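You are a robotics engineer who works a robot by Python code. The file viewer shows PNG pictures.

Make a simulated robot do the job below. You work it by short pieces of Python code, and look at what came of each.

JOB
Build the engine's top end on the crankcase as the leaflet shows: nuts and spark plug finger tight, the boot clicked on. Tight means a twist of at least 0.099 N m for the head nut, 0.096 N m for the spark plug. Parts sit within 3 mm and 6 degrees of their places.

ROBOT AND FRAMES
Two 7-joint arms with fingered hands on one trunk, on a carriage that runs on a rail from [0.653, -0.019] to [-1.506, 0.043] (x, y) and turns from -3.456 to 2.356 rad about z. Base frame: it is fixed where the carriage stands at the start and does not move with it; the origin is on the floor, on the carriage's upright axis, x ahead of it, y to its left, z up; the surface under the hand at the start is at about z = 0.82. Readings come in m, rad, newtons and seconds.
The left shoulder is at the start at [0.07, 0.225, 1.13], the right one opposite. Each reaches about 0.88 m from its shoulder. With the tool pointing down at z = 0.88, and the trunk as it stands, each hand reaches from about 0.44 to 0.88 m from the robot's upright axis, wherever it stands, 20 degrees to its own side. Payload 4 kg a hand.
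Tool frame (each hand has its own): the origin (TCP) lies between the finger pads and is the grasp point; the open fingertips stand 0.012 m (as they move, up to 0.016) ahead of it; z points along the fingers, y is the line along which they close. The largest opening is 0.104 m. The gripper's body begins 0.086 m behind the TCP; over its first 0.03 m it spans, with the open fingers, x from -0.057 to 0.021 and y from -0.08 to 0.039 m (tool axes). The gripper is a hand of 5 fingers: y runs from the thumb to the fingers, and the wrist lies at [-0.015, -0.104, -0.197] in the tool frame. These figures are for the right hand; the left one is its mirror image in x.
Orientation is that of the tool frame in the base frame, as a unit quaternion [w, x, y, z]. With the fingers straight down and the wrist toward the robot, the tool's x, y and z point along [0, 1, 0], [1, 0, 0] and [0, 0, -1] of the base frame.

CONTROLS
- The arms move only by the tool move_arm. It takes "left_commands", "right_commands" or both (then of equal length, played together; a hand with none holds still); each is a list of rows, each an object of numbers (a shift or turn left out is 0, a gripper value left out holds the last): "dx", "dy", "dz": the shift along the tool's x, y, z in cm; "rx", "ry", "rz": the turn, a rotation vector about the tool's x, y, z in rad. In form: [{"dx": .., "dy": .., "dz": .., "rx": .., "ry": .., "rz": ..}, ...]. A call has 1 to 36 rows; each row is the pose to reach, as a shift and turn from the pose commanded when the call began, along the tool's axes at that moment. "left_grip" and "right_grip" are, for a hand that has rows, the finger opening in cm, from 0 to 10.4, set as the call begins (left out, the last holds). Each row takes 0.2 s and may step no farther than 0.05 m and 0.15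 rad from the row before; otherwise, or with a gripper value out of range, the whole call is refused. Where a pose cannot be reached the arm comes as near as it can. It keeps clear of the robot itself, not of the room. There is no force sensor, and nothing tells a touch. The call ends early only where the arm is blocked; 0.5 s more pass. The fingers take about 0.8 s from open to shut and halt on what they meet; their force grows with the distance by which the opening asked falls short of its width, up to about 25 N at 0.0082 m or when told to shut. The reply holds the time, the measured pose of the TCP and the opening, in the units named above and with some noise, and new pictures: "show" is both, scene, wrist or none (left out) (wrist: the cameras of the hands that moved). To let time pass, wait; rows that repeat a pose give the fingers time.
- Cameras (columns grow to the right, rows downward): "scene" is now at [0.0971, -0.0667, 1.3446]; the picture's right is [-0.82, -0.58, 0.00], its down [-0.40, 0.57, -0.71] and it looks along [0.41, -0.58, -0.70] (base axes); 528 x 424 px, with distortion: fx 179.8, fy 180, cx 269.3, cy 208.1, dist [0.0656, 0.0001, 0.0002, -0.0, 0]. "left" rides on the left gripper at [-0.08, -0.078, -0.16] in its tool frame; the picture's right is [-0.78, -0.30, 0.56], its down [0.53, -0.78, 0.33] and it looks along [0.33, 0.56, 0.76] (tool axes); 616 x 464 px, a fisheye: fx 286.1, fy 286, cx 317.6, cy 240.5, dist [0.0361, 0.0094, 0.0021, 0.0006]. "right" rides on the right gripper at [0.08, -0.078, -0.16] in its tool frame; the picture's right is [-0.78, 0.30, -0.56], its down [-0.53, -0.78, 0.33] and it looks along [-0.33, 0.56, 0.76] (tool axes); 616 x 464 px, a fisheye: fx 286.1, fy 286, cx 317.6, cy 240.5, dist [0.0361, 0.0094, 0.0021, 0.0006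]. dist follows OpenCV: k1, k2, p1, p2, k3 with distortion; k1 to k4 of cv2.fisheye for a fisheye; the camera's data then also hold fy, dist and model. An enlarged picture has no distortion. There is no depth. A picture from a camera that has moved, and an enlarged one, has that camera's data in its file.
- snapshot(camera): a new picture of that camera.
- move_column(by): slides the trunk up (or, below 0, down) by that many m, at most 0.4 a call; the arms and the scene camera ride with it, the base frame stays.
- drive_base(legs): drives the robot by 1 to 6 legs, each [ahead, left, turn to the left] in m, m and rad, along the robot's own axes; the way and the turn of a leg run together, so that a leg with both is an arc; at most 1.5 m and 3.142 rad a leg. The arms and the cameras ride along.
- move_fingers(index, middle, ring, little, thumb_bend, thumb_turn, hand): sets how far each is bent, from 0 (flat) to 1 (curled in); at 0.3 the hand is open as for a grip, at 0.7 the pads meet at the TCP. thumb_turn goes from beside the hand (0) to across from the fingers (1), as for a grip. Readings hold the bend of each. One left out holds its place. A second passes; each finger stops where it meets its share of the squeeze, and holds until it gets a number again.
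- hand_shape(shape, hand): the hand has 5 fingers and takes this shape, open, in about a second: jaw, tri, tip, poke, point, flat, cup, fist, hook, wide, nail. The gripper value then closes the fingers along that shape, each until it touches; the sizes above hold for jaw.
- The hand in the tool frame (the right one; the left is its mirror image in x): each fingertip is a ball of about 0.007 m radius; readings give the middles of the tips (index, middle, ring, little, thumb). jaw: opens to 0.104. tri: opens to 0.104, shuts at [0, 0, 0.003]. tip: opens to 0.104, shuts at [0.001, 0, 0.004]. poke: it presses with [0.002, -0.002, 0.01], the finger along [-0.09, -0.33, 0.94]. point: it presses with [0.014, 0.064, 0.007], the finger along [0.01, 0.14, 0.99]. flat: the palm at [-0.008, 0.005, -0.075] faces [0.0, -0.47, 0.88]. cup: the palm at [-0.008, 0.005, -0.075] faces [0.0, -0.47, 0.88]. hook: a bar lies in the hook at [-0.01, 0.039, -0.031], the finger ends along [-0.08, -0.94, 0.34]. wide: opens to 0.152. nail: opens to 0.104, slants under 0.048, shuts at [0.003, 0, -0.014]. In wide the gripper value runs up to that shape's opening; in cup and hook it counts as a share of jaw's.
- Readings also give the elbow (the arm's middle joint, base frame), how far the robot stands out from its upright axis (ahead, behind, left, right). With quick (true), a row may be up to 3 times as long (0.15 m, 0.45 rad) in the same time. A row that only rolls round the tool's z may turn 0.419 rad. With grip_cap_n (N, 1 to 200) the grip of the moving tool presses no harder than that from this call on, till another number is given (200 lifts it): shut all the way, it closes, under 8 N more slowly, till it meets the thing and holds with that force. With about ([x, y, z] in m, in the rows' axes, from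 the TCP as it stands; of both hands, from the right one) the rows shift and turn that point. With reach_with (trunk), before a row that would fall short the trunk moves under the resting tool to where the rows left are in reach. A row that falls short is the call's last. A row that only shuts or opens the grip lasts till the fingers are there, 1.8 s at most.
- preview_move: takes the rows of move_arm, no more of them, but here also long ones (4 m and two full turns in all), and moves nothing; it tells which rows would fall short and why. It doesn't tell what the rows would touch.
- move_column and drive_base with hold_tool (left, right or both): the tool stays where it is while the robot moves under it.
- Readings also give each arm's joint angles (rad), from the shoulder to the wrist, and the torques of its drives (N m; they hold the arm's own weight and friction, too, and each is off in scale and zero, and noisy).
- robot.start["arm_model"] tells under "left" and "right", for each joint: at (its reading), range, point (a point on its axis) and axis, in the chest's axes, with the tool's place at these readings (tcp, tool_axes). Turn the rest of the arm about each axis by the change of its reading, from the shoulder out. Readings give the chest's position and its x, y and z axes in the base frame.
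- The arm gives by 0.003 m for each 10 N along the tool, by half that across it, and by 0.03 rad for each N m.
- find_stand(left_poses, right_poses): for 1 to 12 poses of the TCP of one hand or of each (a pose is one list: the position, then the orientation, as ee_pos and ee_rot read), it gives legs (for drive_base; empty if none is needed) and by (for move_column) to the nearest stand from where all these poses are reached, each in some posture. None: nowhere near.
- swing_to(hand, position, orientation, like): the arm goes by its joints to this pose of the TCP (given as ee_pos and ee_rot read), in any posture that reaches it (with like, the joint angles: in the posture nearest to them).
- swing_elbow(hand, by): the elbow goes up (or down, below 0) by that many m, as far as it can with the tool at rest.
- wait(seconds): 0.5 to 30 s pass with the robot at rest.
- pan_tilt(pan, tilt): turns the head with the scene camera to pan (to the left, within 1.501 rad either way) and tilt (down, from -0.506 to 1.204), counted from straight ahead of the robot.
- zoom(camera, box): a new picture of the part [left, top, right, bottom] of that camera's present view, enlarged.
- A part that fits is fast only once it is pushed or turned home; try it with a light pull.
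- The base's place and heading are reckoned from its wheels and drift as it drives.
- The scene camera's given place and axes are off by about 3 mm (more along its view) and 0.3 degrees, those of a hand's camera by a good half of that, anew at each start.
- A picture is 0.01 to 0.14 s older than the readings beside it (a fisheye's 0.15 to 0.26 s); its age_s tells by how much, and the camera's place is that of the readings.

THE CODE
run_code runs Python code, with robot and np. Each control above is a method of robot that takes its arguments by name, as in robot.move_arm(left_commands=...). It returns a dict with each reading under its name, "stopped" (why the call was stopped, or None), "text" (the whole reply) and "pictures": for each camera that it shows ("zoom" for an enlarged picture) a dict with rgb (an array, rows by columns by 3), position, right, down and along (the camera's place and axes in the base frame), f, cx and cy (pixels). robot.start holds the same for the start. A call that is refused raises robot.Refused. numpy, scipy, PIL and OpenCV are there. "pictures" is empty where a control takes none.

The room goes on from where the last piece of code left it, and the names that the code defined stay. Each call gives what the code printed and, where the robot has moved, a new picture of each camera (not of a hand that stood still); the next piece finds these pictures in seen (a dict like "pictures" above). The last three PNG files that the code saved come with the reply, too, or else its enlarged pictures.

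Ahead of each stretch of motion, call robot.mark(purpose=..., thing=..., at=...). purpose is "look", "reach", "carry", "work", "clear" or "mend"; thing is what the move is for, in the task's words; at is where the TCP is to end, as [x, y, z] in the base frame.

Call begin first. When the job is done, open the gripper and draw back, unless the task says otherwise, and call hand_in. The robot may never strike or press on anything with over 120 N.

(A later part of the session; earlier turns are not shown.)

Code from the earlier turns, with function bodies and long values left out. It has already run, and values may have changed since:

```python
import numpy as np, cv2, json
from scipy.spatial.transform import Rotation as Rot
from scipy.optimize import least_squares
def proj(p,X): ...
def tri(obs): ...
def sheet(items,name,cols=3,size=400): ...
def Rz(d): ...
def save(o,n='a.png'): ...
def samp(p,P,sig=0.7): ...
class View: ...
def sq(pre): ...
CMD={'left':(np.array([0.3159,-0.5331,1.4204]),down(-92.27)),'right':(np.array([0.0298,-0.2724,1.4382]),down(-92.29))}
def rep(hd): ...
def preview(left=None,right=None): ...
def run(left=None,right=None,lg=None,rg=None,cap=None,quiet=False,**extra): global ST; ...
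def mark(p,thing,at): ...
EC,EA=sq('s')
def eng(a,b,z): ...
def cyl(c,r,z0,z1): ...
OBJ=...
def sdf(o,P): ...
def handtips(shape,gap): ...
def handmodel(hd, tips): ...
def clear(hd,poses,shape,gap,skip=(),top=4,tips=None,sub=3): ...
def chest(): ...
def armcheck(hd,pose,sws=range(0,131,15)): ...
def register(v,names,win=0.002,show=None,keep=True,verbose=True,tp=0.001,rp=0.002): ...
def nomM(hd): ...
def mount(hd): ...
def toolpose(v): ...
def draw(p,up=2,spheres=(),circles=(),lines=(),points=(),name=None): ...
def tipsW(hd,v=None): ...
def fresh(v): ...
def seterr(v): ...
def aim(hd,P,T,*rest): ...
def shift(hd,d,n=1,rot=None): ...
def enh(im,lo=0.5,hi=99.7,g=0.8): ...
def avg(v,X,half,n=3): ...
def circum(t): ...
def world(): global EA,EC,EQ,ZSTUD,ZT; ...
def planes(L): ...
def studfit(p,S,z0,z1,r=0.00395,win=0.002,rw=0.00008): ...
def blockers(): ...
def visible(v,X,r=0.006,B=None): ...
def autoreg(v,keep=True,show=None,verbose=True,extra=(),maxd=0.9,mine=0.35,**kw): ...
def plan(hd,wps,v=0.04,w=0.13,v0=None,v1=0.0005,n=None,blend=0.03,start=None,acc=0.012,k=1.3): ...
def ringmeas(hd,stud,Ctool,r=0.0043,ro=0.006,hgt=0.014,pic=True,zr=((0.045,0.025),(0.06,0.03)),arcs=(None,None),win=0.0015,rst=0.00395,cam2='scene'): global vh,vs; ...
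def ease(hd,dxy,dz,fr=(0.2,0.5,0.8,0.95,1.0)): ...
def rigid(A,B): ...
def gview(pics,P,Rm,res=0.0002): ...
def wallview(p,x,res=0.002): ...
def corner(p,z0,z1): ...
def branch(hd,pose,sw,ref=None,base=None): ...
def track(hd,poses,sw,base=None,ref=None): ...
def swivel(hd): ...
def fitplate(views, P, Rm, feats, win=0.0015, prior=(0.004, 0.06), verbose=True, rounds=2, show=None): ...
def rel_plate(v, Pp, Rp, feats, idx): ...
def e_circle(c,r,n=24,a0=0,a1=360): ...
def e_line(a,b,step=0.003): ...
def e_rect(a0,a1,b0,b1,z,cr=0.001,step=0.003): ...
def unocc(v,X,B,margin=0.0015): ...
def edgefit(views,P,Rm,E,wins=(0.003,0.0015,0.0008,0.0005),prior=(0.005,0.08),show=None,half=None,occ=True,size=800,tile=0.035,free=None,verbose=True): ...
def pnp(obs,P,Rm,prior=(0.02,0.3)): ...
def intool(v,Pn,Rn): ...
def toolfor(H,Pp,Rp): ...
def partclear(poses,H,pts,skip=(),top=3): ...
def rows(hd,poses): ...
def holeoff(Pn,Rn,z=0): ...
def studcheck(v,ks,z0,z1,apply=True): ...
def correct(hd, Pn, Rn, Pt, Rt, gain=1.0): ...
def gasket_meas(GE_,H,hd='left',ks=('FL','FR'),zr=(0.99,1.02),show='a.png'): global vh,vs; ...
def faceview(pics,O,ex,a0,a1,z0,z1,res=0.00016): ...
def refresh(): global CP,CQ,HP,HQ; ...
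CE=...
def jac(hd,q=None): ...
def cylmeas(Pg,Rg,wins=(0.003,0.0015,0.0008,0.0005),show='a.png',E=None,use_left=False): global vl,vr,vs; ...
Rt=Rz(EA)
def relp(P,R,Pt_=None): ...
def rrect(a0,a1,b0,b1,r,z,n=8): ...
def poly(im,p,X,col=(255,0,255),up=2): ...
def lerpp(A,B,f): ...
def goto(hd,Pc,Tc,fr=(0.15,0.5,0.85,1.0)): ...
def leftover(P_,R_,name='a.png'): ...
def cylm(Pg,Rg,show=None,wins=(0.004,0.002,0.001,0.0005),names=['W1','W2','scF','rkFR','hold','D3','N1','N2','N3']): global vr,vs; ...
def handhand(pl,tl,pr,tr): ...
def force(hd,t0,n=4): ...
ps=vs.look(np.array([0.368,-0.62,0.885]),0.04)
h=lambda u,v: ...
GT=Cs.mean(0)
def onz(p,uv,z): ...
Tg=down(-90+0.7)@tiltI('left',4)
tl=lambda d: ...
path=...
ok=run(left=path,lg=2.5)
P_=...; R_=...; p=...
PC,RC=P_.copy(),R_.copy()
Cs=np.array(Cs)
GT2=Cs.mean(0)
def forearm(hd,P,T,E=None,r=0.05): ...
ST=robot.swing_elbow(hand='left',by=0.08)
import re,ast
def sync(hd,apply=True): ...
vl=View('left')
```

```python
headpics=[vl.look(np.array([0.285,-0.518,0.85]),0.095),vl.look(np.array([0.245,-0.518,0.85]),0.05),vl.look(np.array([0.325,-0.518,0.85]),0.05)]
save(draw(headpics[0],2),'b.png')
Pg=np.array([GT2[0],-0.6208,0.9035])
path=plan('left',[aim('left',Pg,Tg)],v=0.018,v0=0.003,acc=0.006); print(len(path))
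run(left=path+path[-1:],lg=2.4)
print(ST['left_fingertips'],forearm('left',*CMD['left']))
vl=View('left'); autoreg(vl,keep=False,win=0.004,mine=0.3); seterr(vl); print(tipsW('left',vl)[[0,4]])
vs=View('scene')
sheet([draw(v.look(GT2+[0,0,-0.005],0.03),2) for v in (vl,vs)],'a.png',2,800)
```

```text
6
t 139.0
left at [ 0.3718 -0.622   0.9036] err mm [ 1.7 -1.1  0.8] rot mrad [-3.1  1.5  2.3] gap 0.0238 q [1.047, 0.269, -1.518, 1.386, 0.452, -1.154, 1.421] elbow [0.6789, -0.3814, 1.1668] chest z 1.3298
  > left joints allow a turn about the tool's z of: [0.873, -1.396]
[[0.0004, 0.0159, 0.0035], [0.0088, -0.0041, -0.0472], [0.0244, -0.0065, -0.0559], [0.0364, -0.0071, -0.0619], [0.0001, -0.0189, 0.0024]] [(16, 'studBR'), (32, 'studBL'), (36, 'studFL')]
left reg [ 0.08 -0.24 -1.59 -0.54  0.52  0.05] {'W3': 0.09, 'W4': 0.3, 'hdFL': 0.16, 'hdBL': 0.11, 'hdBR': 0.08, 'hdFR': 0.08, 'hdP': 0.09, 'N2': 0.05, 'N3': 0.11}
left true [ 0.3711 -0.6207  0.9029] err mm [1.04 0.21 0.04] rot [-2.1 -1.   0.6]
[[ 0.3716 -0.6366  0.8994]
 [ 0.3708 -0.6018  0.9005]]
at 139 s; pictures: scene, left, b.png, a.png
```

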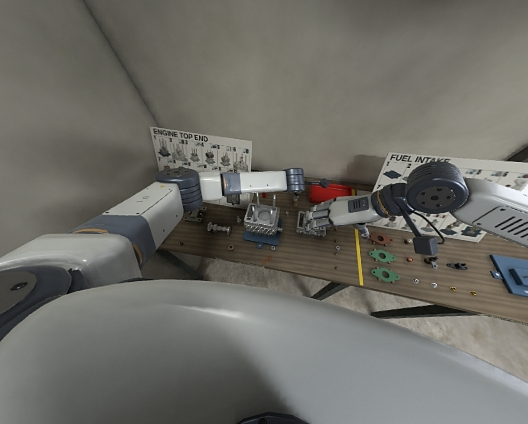

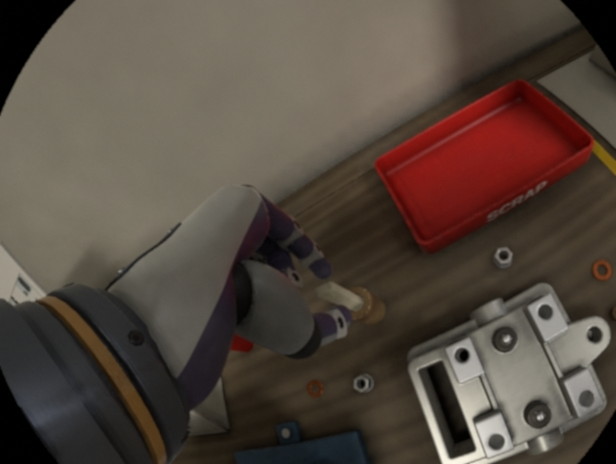

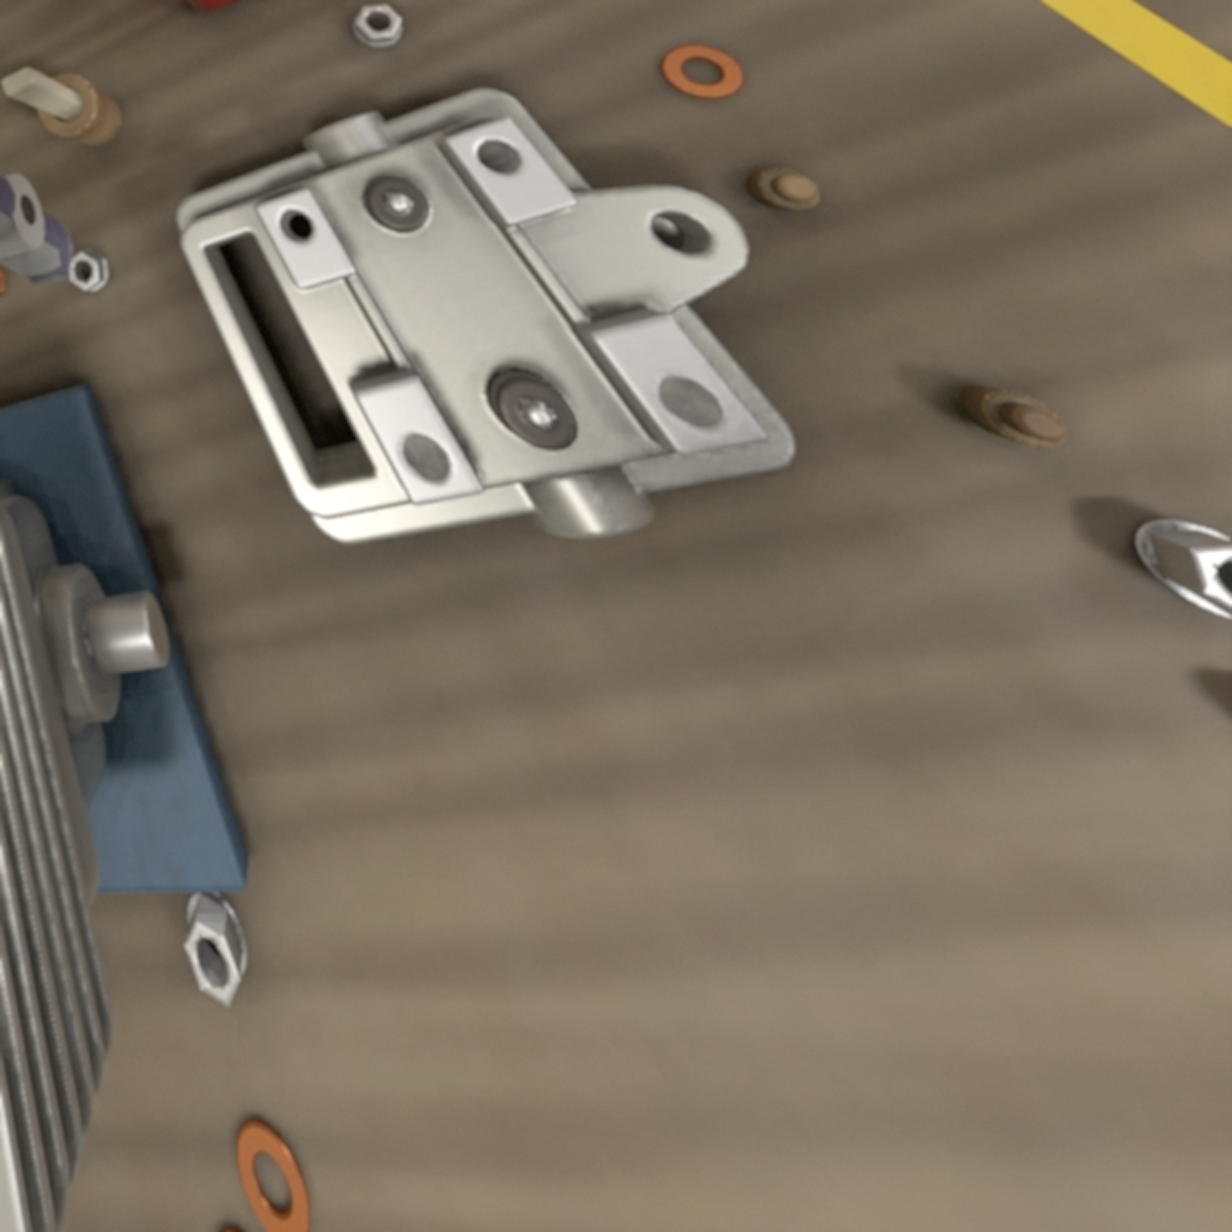

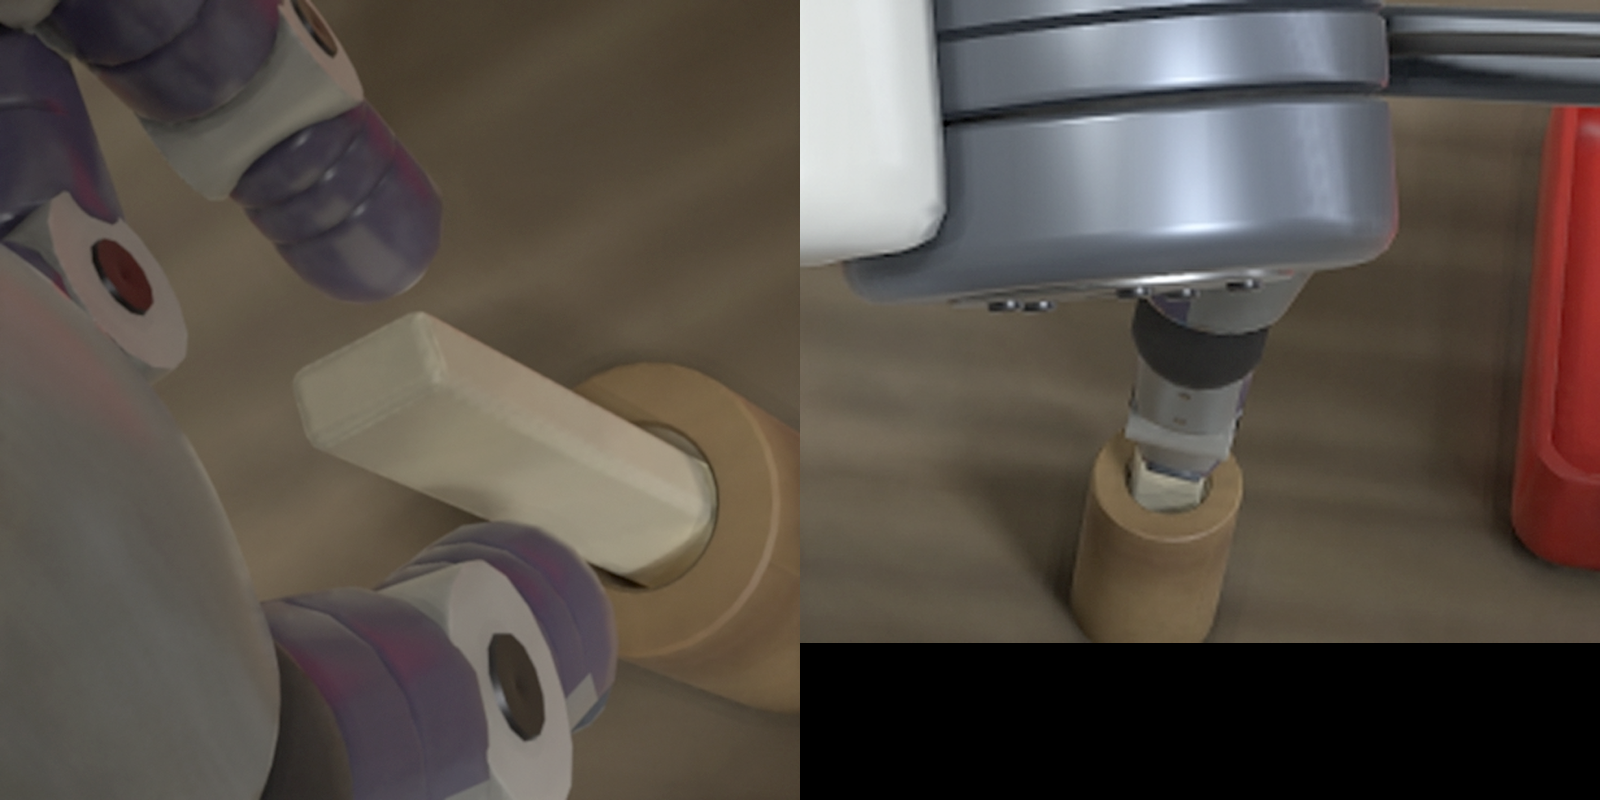

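```python
run(left=[CMD['left']],lg=0,cap=8)
print(ST['left_fingertips'])
vl=View('left'); autoreg(vl,keep=False,win=0.004,mine=0.3); Pt_,Tt_=seterr(vl)
HG=(Tt_.T@(GT2-Pt_),Tt_.T@Rz(0.7)); print(HG[0]*1000)
save(draw(vl.look(GT2+[0,0,-0.01],0.03),2),'b.png')
PK=PC+RC@np.array([0.05425,0.0288,0.070]); print('pocket',PK)
del OBJ['guide']
P,T=CMD['left']
Ph,Th=toolfor(HG,PK+[0,0,0.090+0.012],Rz(EA-0.5))
path=plan('left',[(P+[0,0,0.075],T,0.025),(np.array([0.43,-0.60,1.05]),T,0.05),(np.array([0.555,-0.54,1.07]),Th,0.05),aim('left',Ph+[0.004,-0.02,0.012],Th,0.015),aim('left',Ph,Th)],v=0.036,v0=0.003,acc=0.009)
gp=np.array([[x,y,-z] for x in(-.0065,.0065) for y in(-.003,.003) for z in np.linspace(0,0.09,10)])
print(len(path),clear('left',path,'tip',0.007),partclear(path[4:],HG,gp,top=5)); print(np.array([p[0] for p in path[:7]]))
print(preview(left=path))
```

```text
t 141.0
left at [ 0.3709 -0.6213  0.9024] err mm [ 0.8 -0.4 -0.4] rot mrad [-3.1  1.5  2.3] gap 0.0046 q [1.045, 0.269, -1.52, 1.384, 0.45, -1.152, 1.421] elbow [0.6789, -0.3814, 1.1668] chest z 1.3298
  > left joints allow a turn about the tool's z of: [0.873, -1.396]
[[-0.0008, 0.009, 0.004], [0.0089, -0.0029, -0.0526], [0.0238, -0.0069, -0.0602], [0.0356, -0.0074, -0.0661], [-0.0004, -0.0083, 0.0025]]
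left reg [ 0.38 -0.03 -0.45 -0.41  0.11 -0.17] {'W3': 0.03, 'W4': 0.21, 'hdFL': 0.14, 'hdBL': 0.14, 'hdBR': 0.06, 'hdFR': 0.09, 'hdP': 0.11, 'N2': 0.03, 'N3': 0.1}
left true [ 0.3713 -0.6206  0.9023] err mm [ 1.24  0.29 -0.5 ] rot [-3.1 -0.3  0.9]
[-1.4723 -0.3156 -7.9793]
pocket [ 0.5399 -0.437   0.9536]
16 [(13.8, 'studFL', 'thumb'), (24.4, 'studBL', 'f0'), (32.2, 'studBR', 'wrist'), (40.2, 'guidehold', 'thumb')] [(11.9, 'cyltop'), (12.4, 'studFL'), (20.9, 'cylinder'), (24.4, 'studBL'), (70.3, 'guidehold')]
[[ 0.3701 -0.6209  0.9102]
 [ 0.3701 -0.6209  0.9264]
 [ 0.3701 -0.6209  0.9514]
 [ 0.3772 -0.6184  0.9836]
 [ 0.398  -0.6112  1.0115]
 [ 0.4226 -0.6019  1.0354]
 [ 0.4518 -0.5893  1.0512]]
every row is in reach
left fingertips at the last pose, as now bent (base frame): [[0.539, -0.447, 1.044], [0.553, -0.435, 1.1], [0.569, -0.432, 1.106], [0.581, -0.431, 1.111], [0.54, -0.43, 1.045]]
at 141 s; pictures: scene, left, b.png
```

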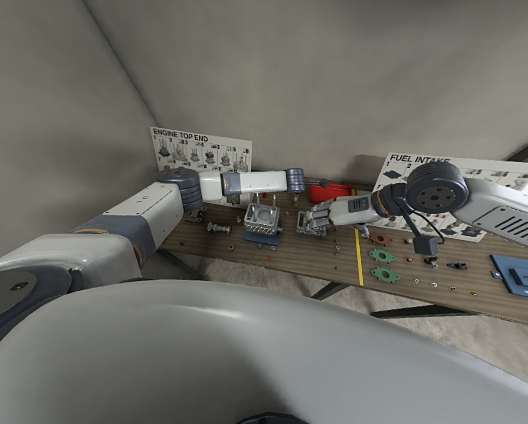

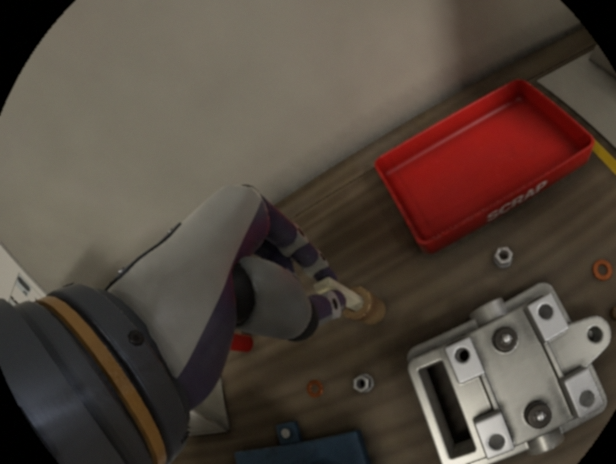

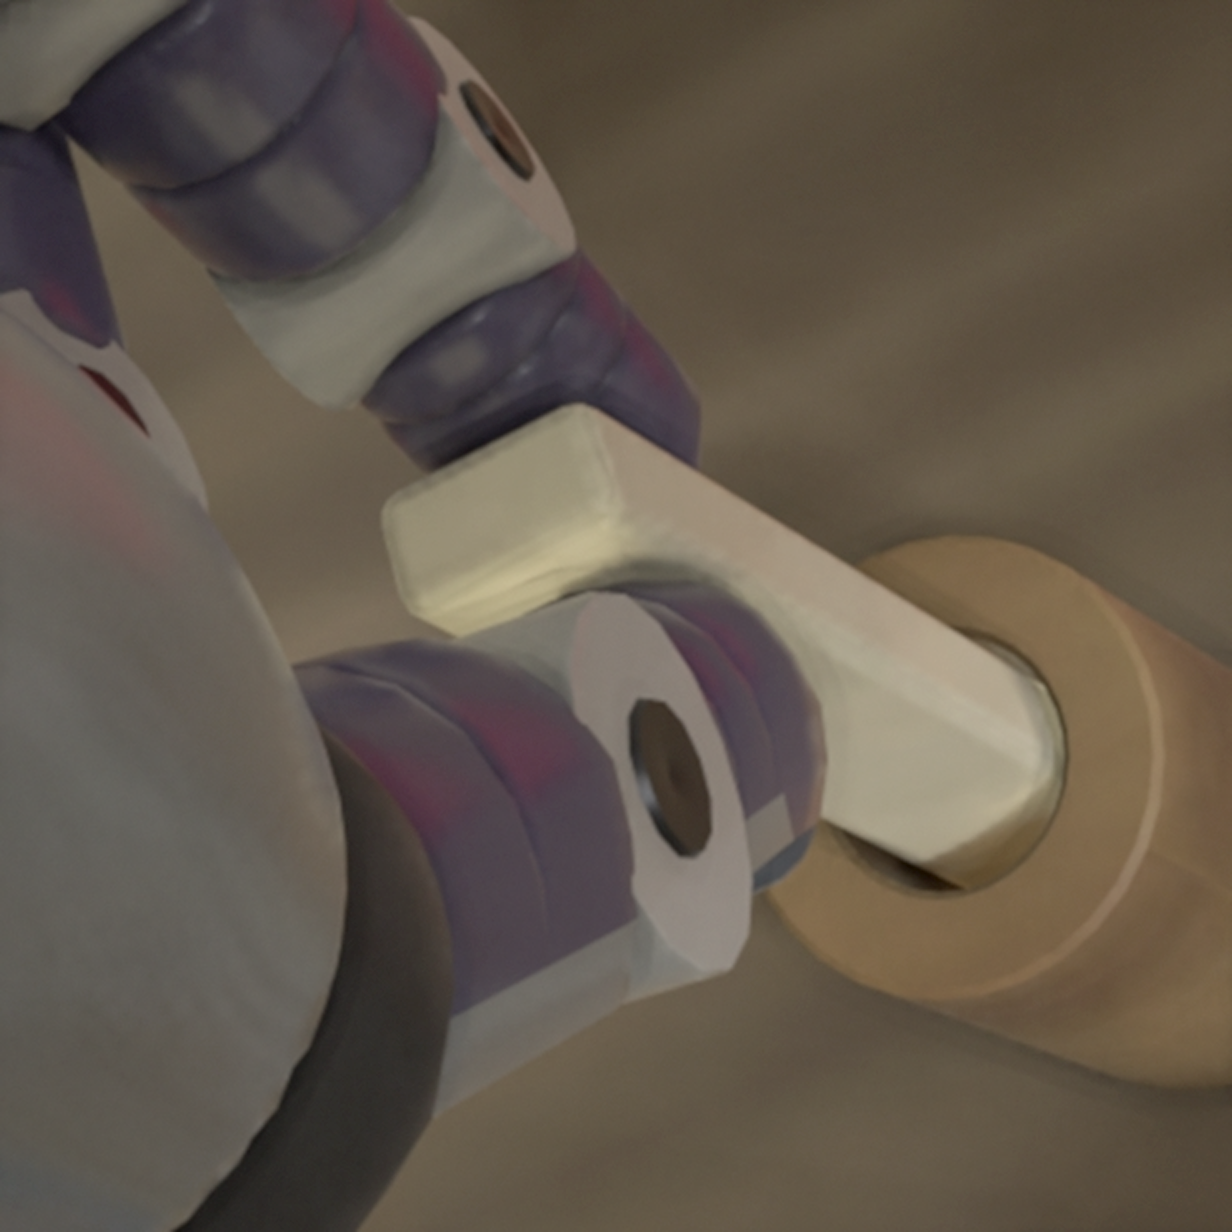

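```python
mark('carry','chain guide',toolfor(HG,PK+[0,0,0.022],Rz(EA))[0])
run(left=path+path[-1:])
print(ST['left_fingertips'])
vl=View('left'); autoreg(vl,keep=False,win=0.004,mine=0.3); Pt_,Tt_=seterr(vl)
vs=View('scene'); autoreg(vs,keep=False); vr=View('right'); autoreg(vr,keep=False,win=0.004)
Pgd,Rgd=Pt_+Tt_@HG[0],Tt_@HG[1]
def boxdraw(im,p,P,R,hx,hy,z0,z1,col=(255,0,255)):
    c=np.array([[hx,hy],[hx,-hy],[-hx,-hy],[-hx,hy],[hx,hy]])
    for z in (z0,z1): poly(im,p,P+np.c_[c,[z]*5]@R.T,col)
    for q in c[:4]: poly(im,p,P+np.array([[*q,z0],[*q,z1]])@R.T,col)
ims=[]
for v in (vl,vs,vr):
    p=v.look(Pgd+[0,0,-0.06],0.06); im=draw(p,2); boxdraw(im,p,Pgd,Rgd,.0063,.003,0,-0.09); ims.append(im)
save(ims[0],'b.png'); sheet(ims[1:],'a.png',2,800)
```

```text
t 144.6
left at [ 0.541  -0.4371  1.0487] err mm [1.4 0.5 0.7] rot mrad [-0.9 -0.6 -3.9] gap 0.0046 q [1.105, 0.993, -1.431, 2.449, 0.581, -1.459, 1.487] elbow [0.8899, -0.2858, 1.2413] chest z 1.3296
  > left joints allow a turn about the tool's z of: [4.363, -1.396]
[[-0.0008, 0.009, 0.004], [0.0094, -0.002, -0.0592], [0.0251, -0.0036, -0.0658], [0.0372, -0.0059, -0.07], [0.0007, -0.0072, 0.0028]]
left reg [-0.28  0.56 -0.38 -1.27  0.48 -1.15] {'W1': 0.06, 'W2': 0.05, 'W4': 0.02, 'scF': 0.23, 'hdFL': 0.03, 'hdBL': 0.04, 'hdBR': 0.01, 'hdFR': 0.03, 'hdP': 0.02, 'rkFR': 0.05, 'rkBR': 0.03, 'rkFL': 0.02, 'hold': 0.1, 'D3': 0.01, 'N1': 0.02, 'N2': 0.03, 'N3': 0.08, 'sFL': 0.1, 'sBL': 0.13, 'sBR': 0.9, 'sFR': 0.18}
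left true [ 0.5402 -0.436   1.0482] err mm [0.66 1.6  0.16] rot [-2.2 -1.3 -4. ]
scene reg [-0.09  0.16  0.11 -0.01 -0.11  0.08] {'W1': 0.06, 'W2': 0.03, 'scF': 0.12, 'rkFR': 0.05, 'hold': 0.04, 'D3': 0.04, 'N1': 0.07, 'N2': 0.07, 'N4': 0.08}
right reg [ 0.24  0.63 -0.25  0.91  0.05  1.46] {'W1': 0.27, 'W2': 0.19, 'W3': 0.18, 'W4': 0.09, 'scF': 0.1, 'hdFL': 0.02, 'rkFR': 0.08, 'rkBR': 0.05, 'rkFL': 0.03, 'rkBL': 0.09, 'hold': 0.08, 'D3': 0.07, 'D4': 0.07, 'N1': 0.05, 'N4': 0.01, 'sFL': 0.09}
at 145 s; pictures: scene, left, b.png, a.png
```

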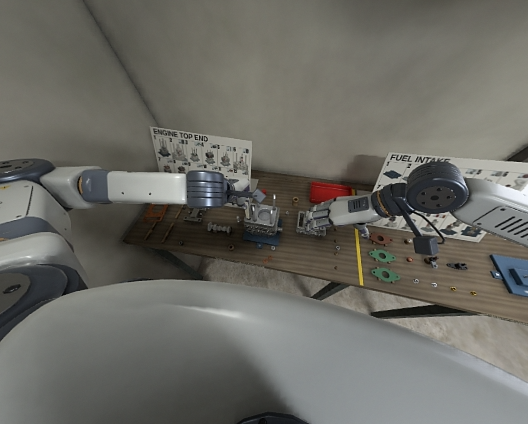

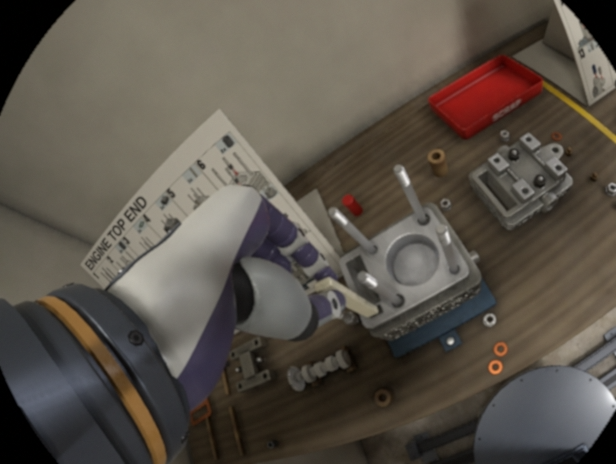

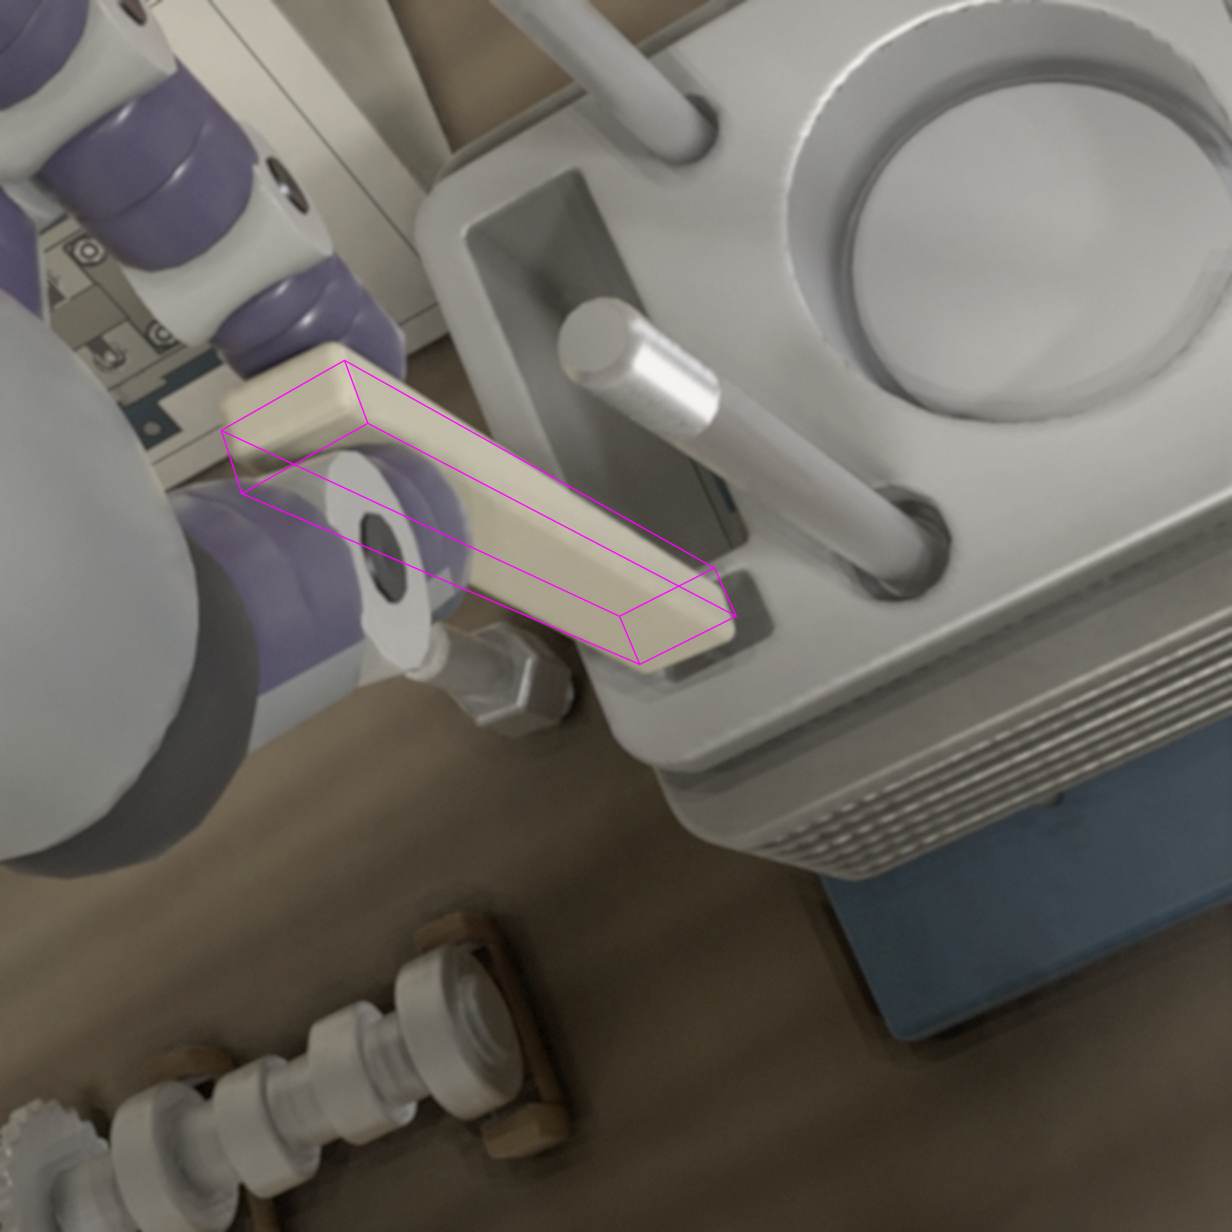

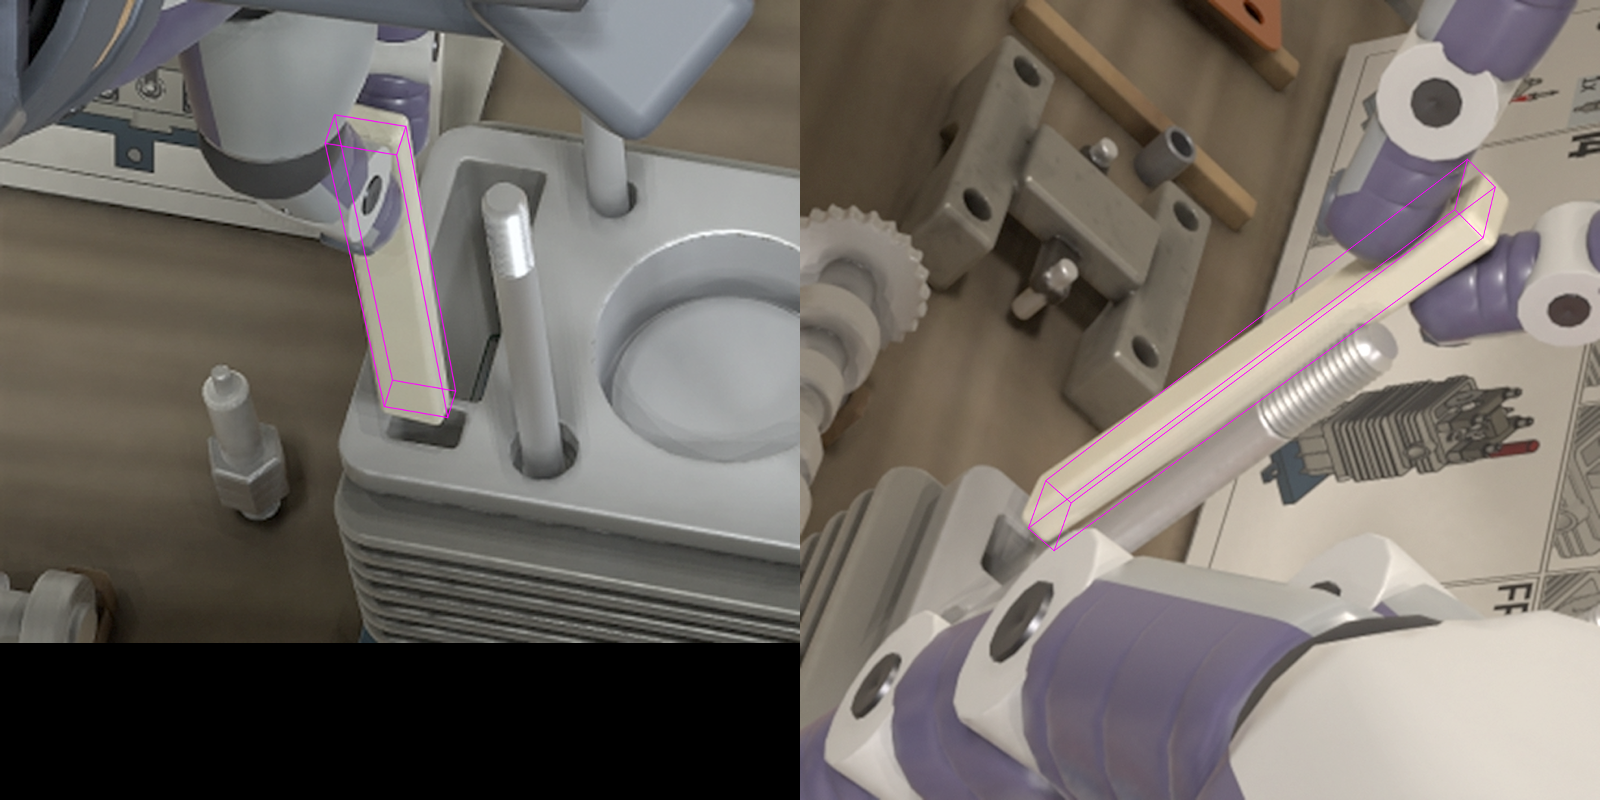

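```python
from scipy.spatial import ConvexHull
def silfit(views,P,R,pts,wins=(0.003,0.0015,0.0007),prior=(0.004,0.06),use=None,show=None,half=None,step=0.002,rad=0.0,size=530):
    # pts: model points whose hull (grown by rad) is the part; use(x_model)->bool picks the stretches of outline to trust
    cen=pts.mean(0); P0_,R0_=P.copy(),R.copy(); half=half or np.linalg.norm(pts-cen,axis=1).max()*1.15+0.004
    pics=[v.look(P+R@cen,half) for v in views]; x=np.zeros(6)
    def pose(x):
        Rn=Rot.from_rotvec(x[3:]).as_matrix()@R0_; return P0_+R0_@cen+x[:3]-Rn@cen,Rn
    for wn in wins:
        P,R=pose(x); W=P+pts@R.T; cons=[]
        for vi,(v,p) in enumerate(zip(views,pics)):
            uv=proj(p,W); hv=ConvexHull(uv).vertices; c3=W.mean(0)
            for i,j in zip(hv,np.roll(hv,-1)):
                L=np.linalg.norm(W[j]-W[i]); n_=int(L/step)
                for t in (np.arange(n_)+.5)/max(n_,1):
                    xm=pts[i]+(pts[j]-pts[i])*t
                    if use is not None and not use(xm,v): continue
                    X=W[i]+(W[j]-W[i])*t; Tn=(W[j]-W[i])/L; d=X-v.o; D=np.linalg.norm(d); nn=np.cross(d,Tn); nn/=np.linalg.norm(nn)
                    if nn@(X-c3)<0: nn=-nn
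                    X=X+nn*rad; ss=np.linspace(-wn*1.3,wn*1.3,61); Im=np.mean([samp(p,X+ss[:,None]*nn+o*Tn,1.0) for o in(-0.0004,0,0.0004)],0)
                    G=np.linalg.norm(np.gradient(Im,axis=0),axis=-1)/np.sqrt(Im.mean(-1)+30)/(ss[1]-ss[0])*D/1500; k=np.clip((G*np.exp(-(ss/wn)**2/2)).argmax(),1,59)
                    if G[k]<0.25: continue
                    Y=X+ss[k]*nn; m=np.cross(Y-v.o,Tn); m/=np.linalg.norm(m); m*=np.sign(m@nn)
                    cons.append((xm,m,m@v.o-rad,max(0.00008,0.0004*D)/min(1,G[k])**.5,vi,Y))
        Xm=np.array([c[0] for c in cons]); M=np.array([c[1] for c in cons]); o_=np.array([c[2] for c in cons]); sg=np.array([c[3] for c in cons]); vi_=np.array([c[4] for c in cons])
        pr=np.r_[np.broadcast_to(prior[0],3),np.broadcast_to(prior[1],3)]
        def res(x,raw=False):
            Pn,Rn=pose(x); e=((Pn+Xm@Rn.T)*M).sum(1)-o_
            return e if raw else np.r_[e/sg,x/pr]
        x=least_squares(res,x,loss='cauchy',f_scale=max(1.5,wn/0.0005),x_scale=[1e-3]*3+[1e-2]*3).x
    P,R=pose(x); e=res(x,True); print('outline',[(v.cam,int((vi_==k).sum()),round(float(np.median(abs(e[vi_==k])))*1000,2) if (vi_==k).any() else None) for k,v in enumerate(views)])
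    if show:
        ims=[]
        for k,(v,p) in enumerate(zip(views,pics)):
            im=draw(p,2); W=P+pts@R.T; hv=ConvexHull(proj(p,W)).vertices; poly(im,p,W[np.r_[hv,hv[0]]])
            for c in cons:
                if c[4]==k: u,w=(proj(p,c[5][None])[0]+.5)*2-.5; cv2.circle(im,(int(u),int(w)),2,(0,255,0),-1)
            ims.append(im)
        sheet(ims,show,len(ims),size)
    return P,R
GP=np.array([[x,y,z] for x in(-.005,.005) for y in(-.002,.002) for z in(-0.001,-0.089)])
def guidefit(P,R,show='a.png',zmin=-1):
    return silfit([vl,vs,vr],P,R,GP,rad=0.001,use=lambda x,v: zmin<x[2]<-0.025 or (x[2]>-0.002 and v.cam!='scene' and False),show=show,prior=((0.003,0.003,0.002),(0.06,0.06,0.04)))
Rg0=Rot.from_rotvec([0.04,0,0]).as_matrix()@Rgd
Pg1,Rg1=guidefit(Pgd+[0,-0.0015,0],Rg0)
PC,RC=edgefit([vl,vs],PC,RC,CE,wins=(0.0015,0.0008,0.0005),prior=(0.001,0.004)); print(relp(PC,RC))
PK=PC+RC@np.array([0.05425,0.0288,0.070])
print('top',np.round(RC.T@(Pg1-PK)*1000,2),'bottom',np.round(RC.T@(Pg1+Rg1@[0,0,-0.09]-PK)*1000,2),np.degrees(Rot.from_matrix(RC.T@Rg1).as_rotvec()))
```

```text
outline [('left', 68, 0.09), ('scene', 69, 0.15), ('right', 69, 0.1)]
edges [('left', 151, 0.1), ('scene', 141, 0.099)]
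(array([  -1.17,   -0.4 , -159.9 ]), array([-0.25,  0.45, -0.91]))
top [ -1.65  -1.72 101.7 ] bottom [-0.54  3.04 11.83] [ 3.0144 -0.7828  2.7264]
at 145 s; pictures: a.png
```

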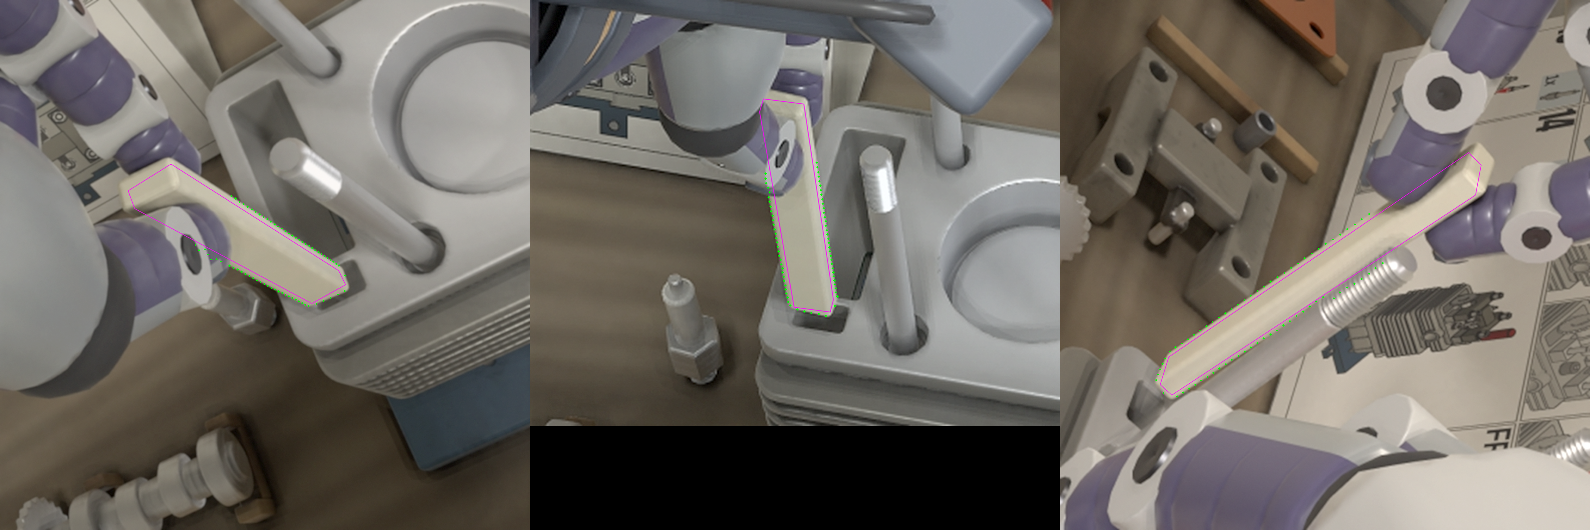

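```python
Rv=Rz(EA-0.8)
Pb=Pg1+Rg1@[0,0,-0.09]
Pc,Tc=correct('left',Pb,Rg1,PK+[0,0.0003,0.004],Rv,0.9); print((Pc-CMD['left'][0])*1000)
run(left=goto('left',Pc,Tc,(0.2,0.6,0.9,1.0,1.0)))
def guidenow(zg,show='a.png',zmin=-1):
    global vl,vs,vr,Pg1,Rg1
    vl=View('left'); autoreg(vl,keep=False,win=0.004,mine=0.3,verbose=False); seterr(vl)
    vs=View('scene'); autoreg(vs,keep=False,verbose=False); vr=View('right'); autoreg(vr,keep=False,win=0.004,verbose=False)
    Pg1,Rg1=guidefit(PK+[0,0,zg+0.09],Rv,show,zmin)
    print('top',np.round(RC.T@(Pg1-PK)*1000,2),'bottom',np.round(RC.T@(Pg1+Rg1@[0,0,-0.09]-PK)*1000,2),np.degrees(Rot.from_matrix(RC.T@Rg1).as_rotvec()))
guidenow(0.004)
sheet([draw(v.look(PK,0.018),2) for v in (vl,vs,vr)],'b.png',3,530)
```

```text
[ 0.8046  0.7499 -7.7309]
t 145.8
left at [ 0.54   -0.4369  1.0413] err mm [-0.4 -0.   1. ] rot mrad [ 1.1  1.1 -1.6] gap 0.0046 q [1.07, 1.019, -1.454, 2.457, 0.492, -1.396, 1.471] elbow [0.8918, -0.2749, 1.2421] chest z 1.3296
  > left joints allow a turn about the tool's z of: [4.363, -1.396]
left true [ 0.5402 -0.4359  1.0411] err mm [-0.23  0.96  0.77] rot [ 2.3  2.8 -0.4]
outline [('left', 68, 0.37), ('scene', 67, 0.24), ('right', 68, 0.13)]
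top [-3.04  1.07 95.43] bottom [-1.22  0.64  5.45] [-0.1719 -1.1763 -9.8788]
at 146 s; pictures: scene, left, a.png, b.png
```

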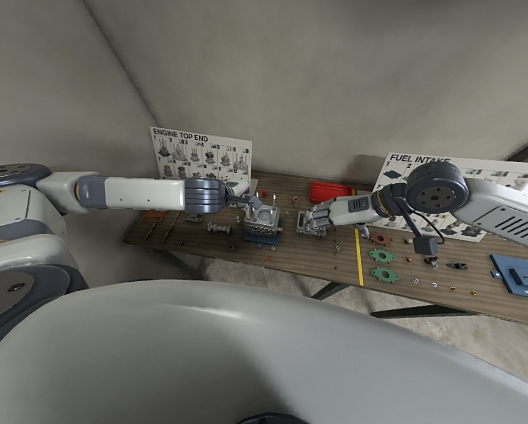

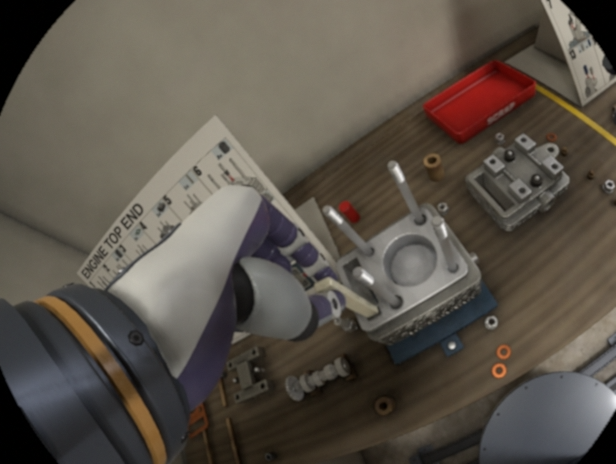

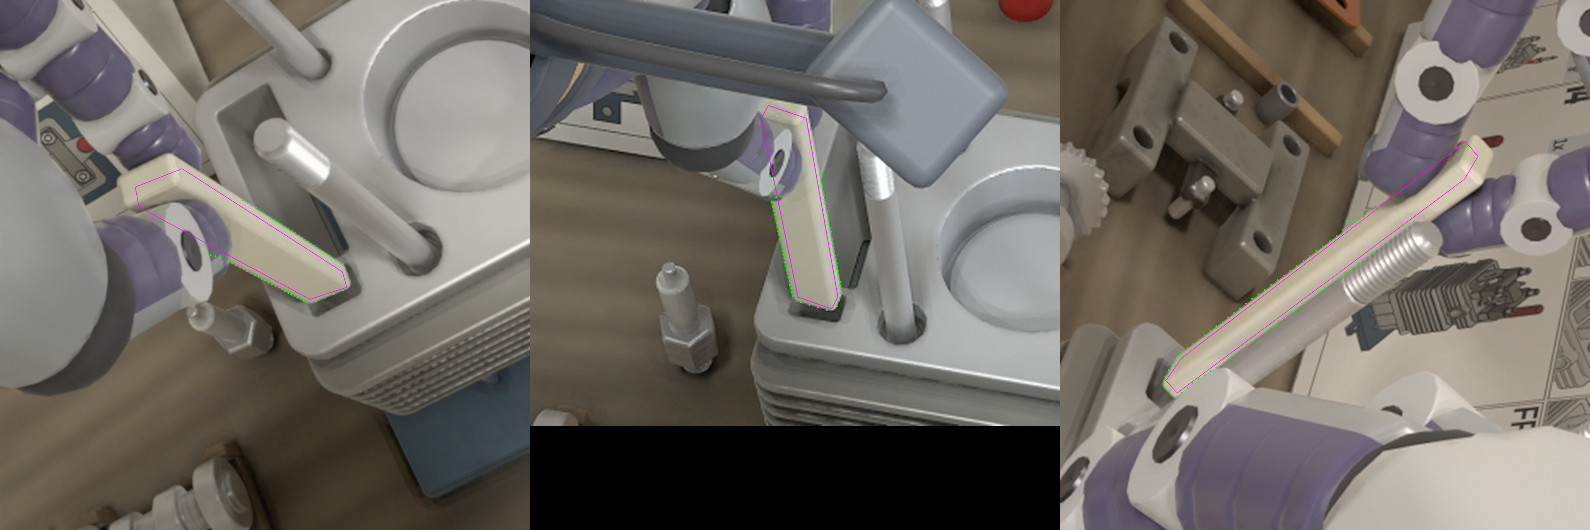

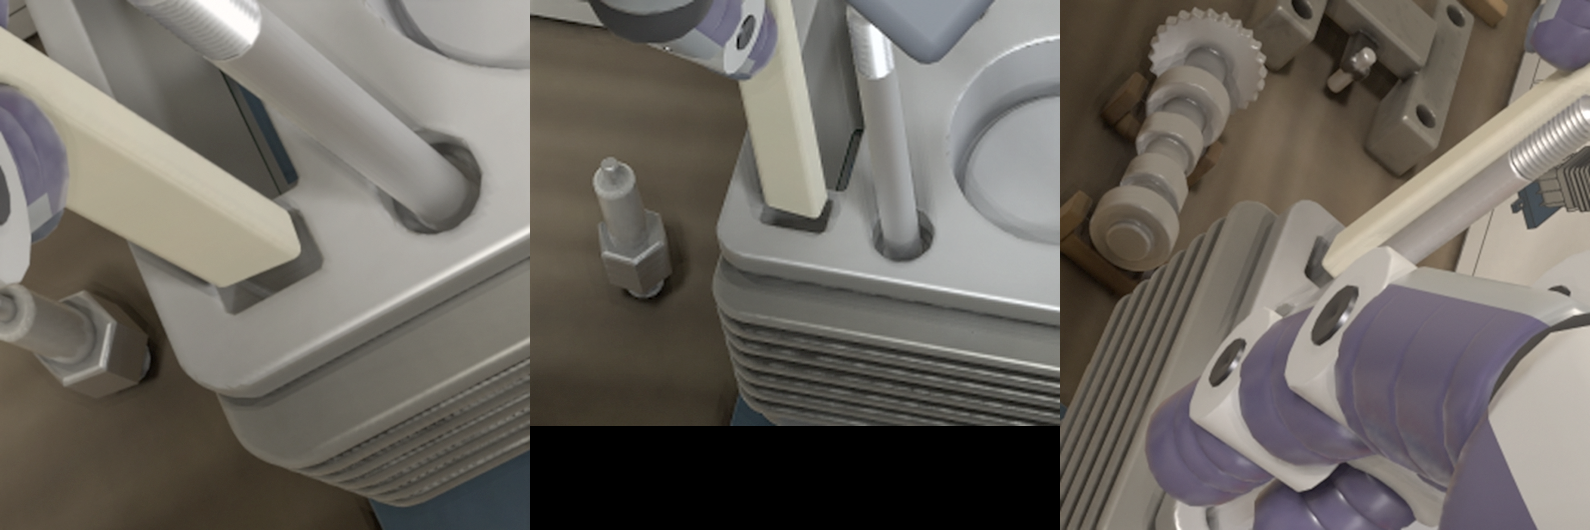

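```python
vl=View('left'); autoreg(vl,keep=False,win=0.004,mine=0.3); Pq,Tq=seterr(vl)
for v in (vl,vs,vr): studcheck(v,['FL','BL','BR','FR'],0.975,1.015,apply=False)
for vv in ([vl,vs,vr],[vl,vr],[vs,vr]):
    Pg1,Rg1=silfit(vv,PK+[-0.001,0,0.0945],Rv,GP,rad=0.001,use=lambda x,v:x[2]<-0.025 or (x[2]>-0.002 and v.cam=='left'),show='a.png' if len(vv)==3 else None,prior=((0.003,0.003,0.002),(0.03,0.03,0.005)))
    print('top',np.round(RC.T@(Pg1-PK)*1000,2),'bottom',np.round(RC.T@(Pg1+Rg1@[0,0,-0.09]-PK)*1000,2),np.degrees(Rot.from_matrix(RC.T@Rg1).as_rotvec()))
ims=[]
for v in (vl,vs,vr):
    p=v.look(PK,0.018); im=draw(p,2); poly(im,p,PK+np.array([[.0075,.0045,0],[.0075,-.0045,0],[-.0075,-.0045,0],[-.0075,.0045,0],[.0075,.0045,0]])@RC.T); ims.append(im)
sheet(ims,'b.png',3,530)
```

```text
left reg [ 1.33 -0.49  1.11 -0.53  4.33  3.06] {'W1': 0.04, 'W2': 0.02, 'W4': 0.01, 'scF': 0.25, 'hdFL': 0.05, 'hdBL': 0.03, 'hdBR': 0.03, 'hdFR': 0.02, 'hdP': 0.01, 'rkFR': 0.06, 'rkBR': 0.07, 'rkFL': 0.0, 'hold': 0.1, 'N1': 0.03, 'N2': 0.01, 'N3': 0.08, 'sFL': 0.06, 'sBL': 0.05, 'sBR': 0.76, 'sFR': 0.1}
left true [ 0.5402 -0.4359  1.0411] err mm [-0.22  0.96  0.78] rot [ 2.3  2.8 -0.4]
left stud offsets {'FL': 0.02, 'BL': 0.2, 'BR': 0.26, 'FR': 0.1}
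scene stud offsets {'FL': -0.08, 'BL': 0.14, 'BR': 0.08, 'FR': -0.1}
right stud offsets {'FL': 0.1, 'BL': 0.3, 'BR': -0.3, 'FR': -0.76}
outline [('left', 73, 0.12), ('scene', 67, 0.23), ('right', 65, 0.14)]
top [-1.44 -1.74 95.26] bottom [-1.28  0.22  5.28] [ 1.2517 -0.1004  0.2581]
outline [('left', 73, 0.21), ('right', 67, 0.09)]
top [-3.04  0.31 98.74] bottom [-2.52  1.44  8.75] [  0.7509  -0.2554 -11.6525]
outline [('scene', 67, 0.24), ('right', 69, 0.05)]
top [-2.76  0.49 94.9 ] bottom [-0.78  0.6   4.92] [  0.2068  -1.2461 -12.3732]
at 146 s; pictures: a.png, b.png
```

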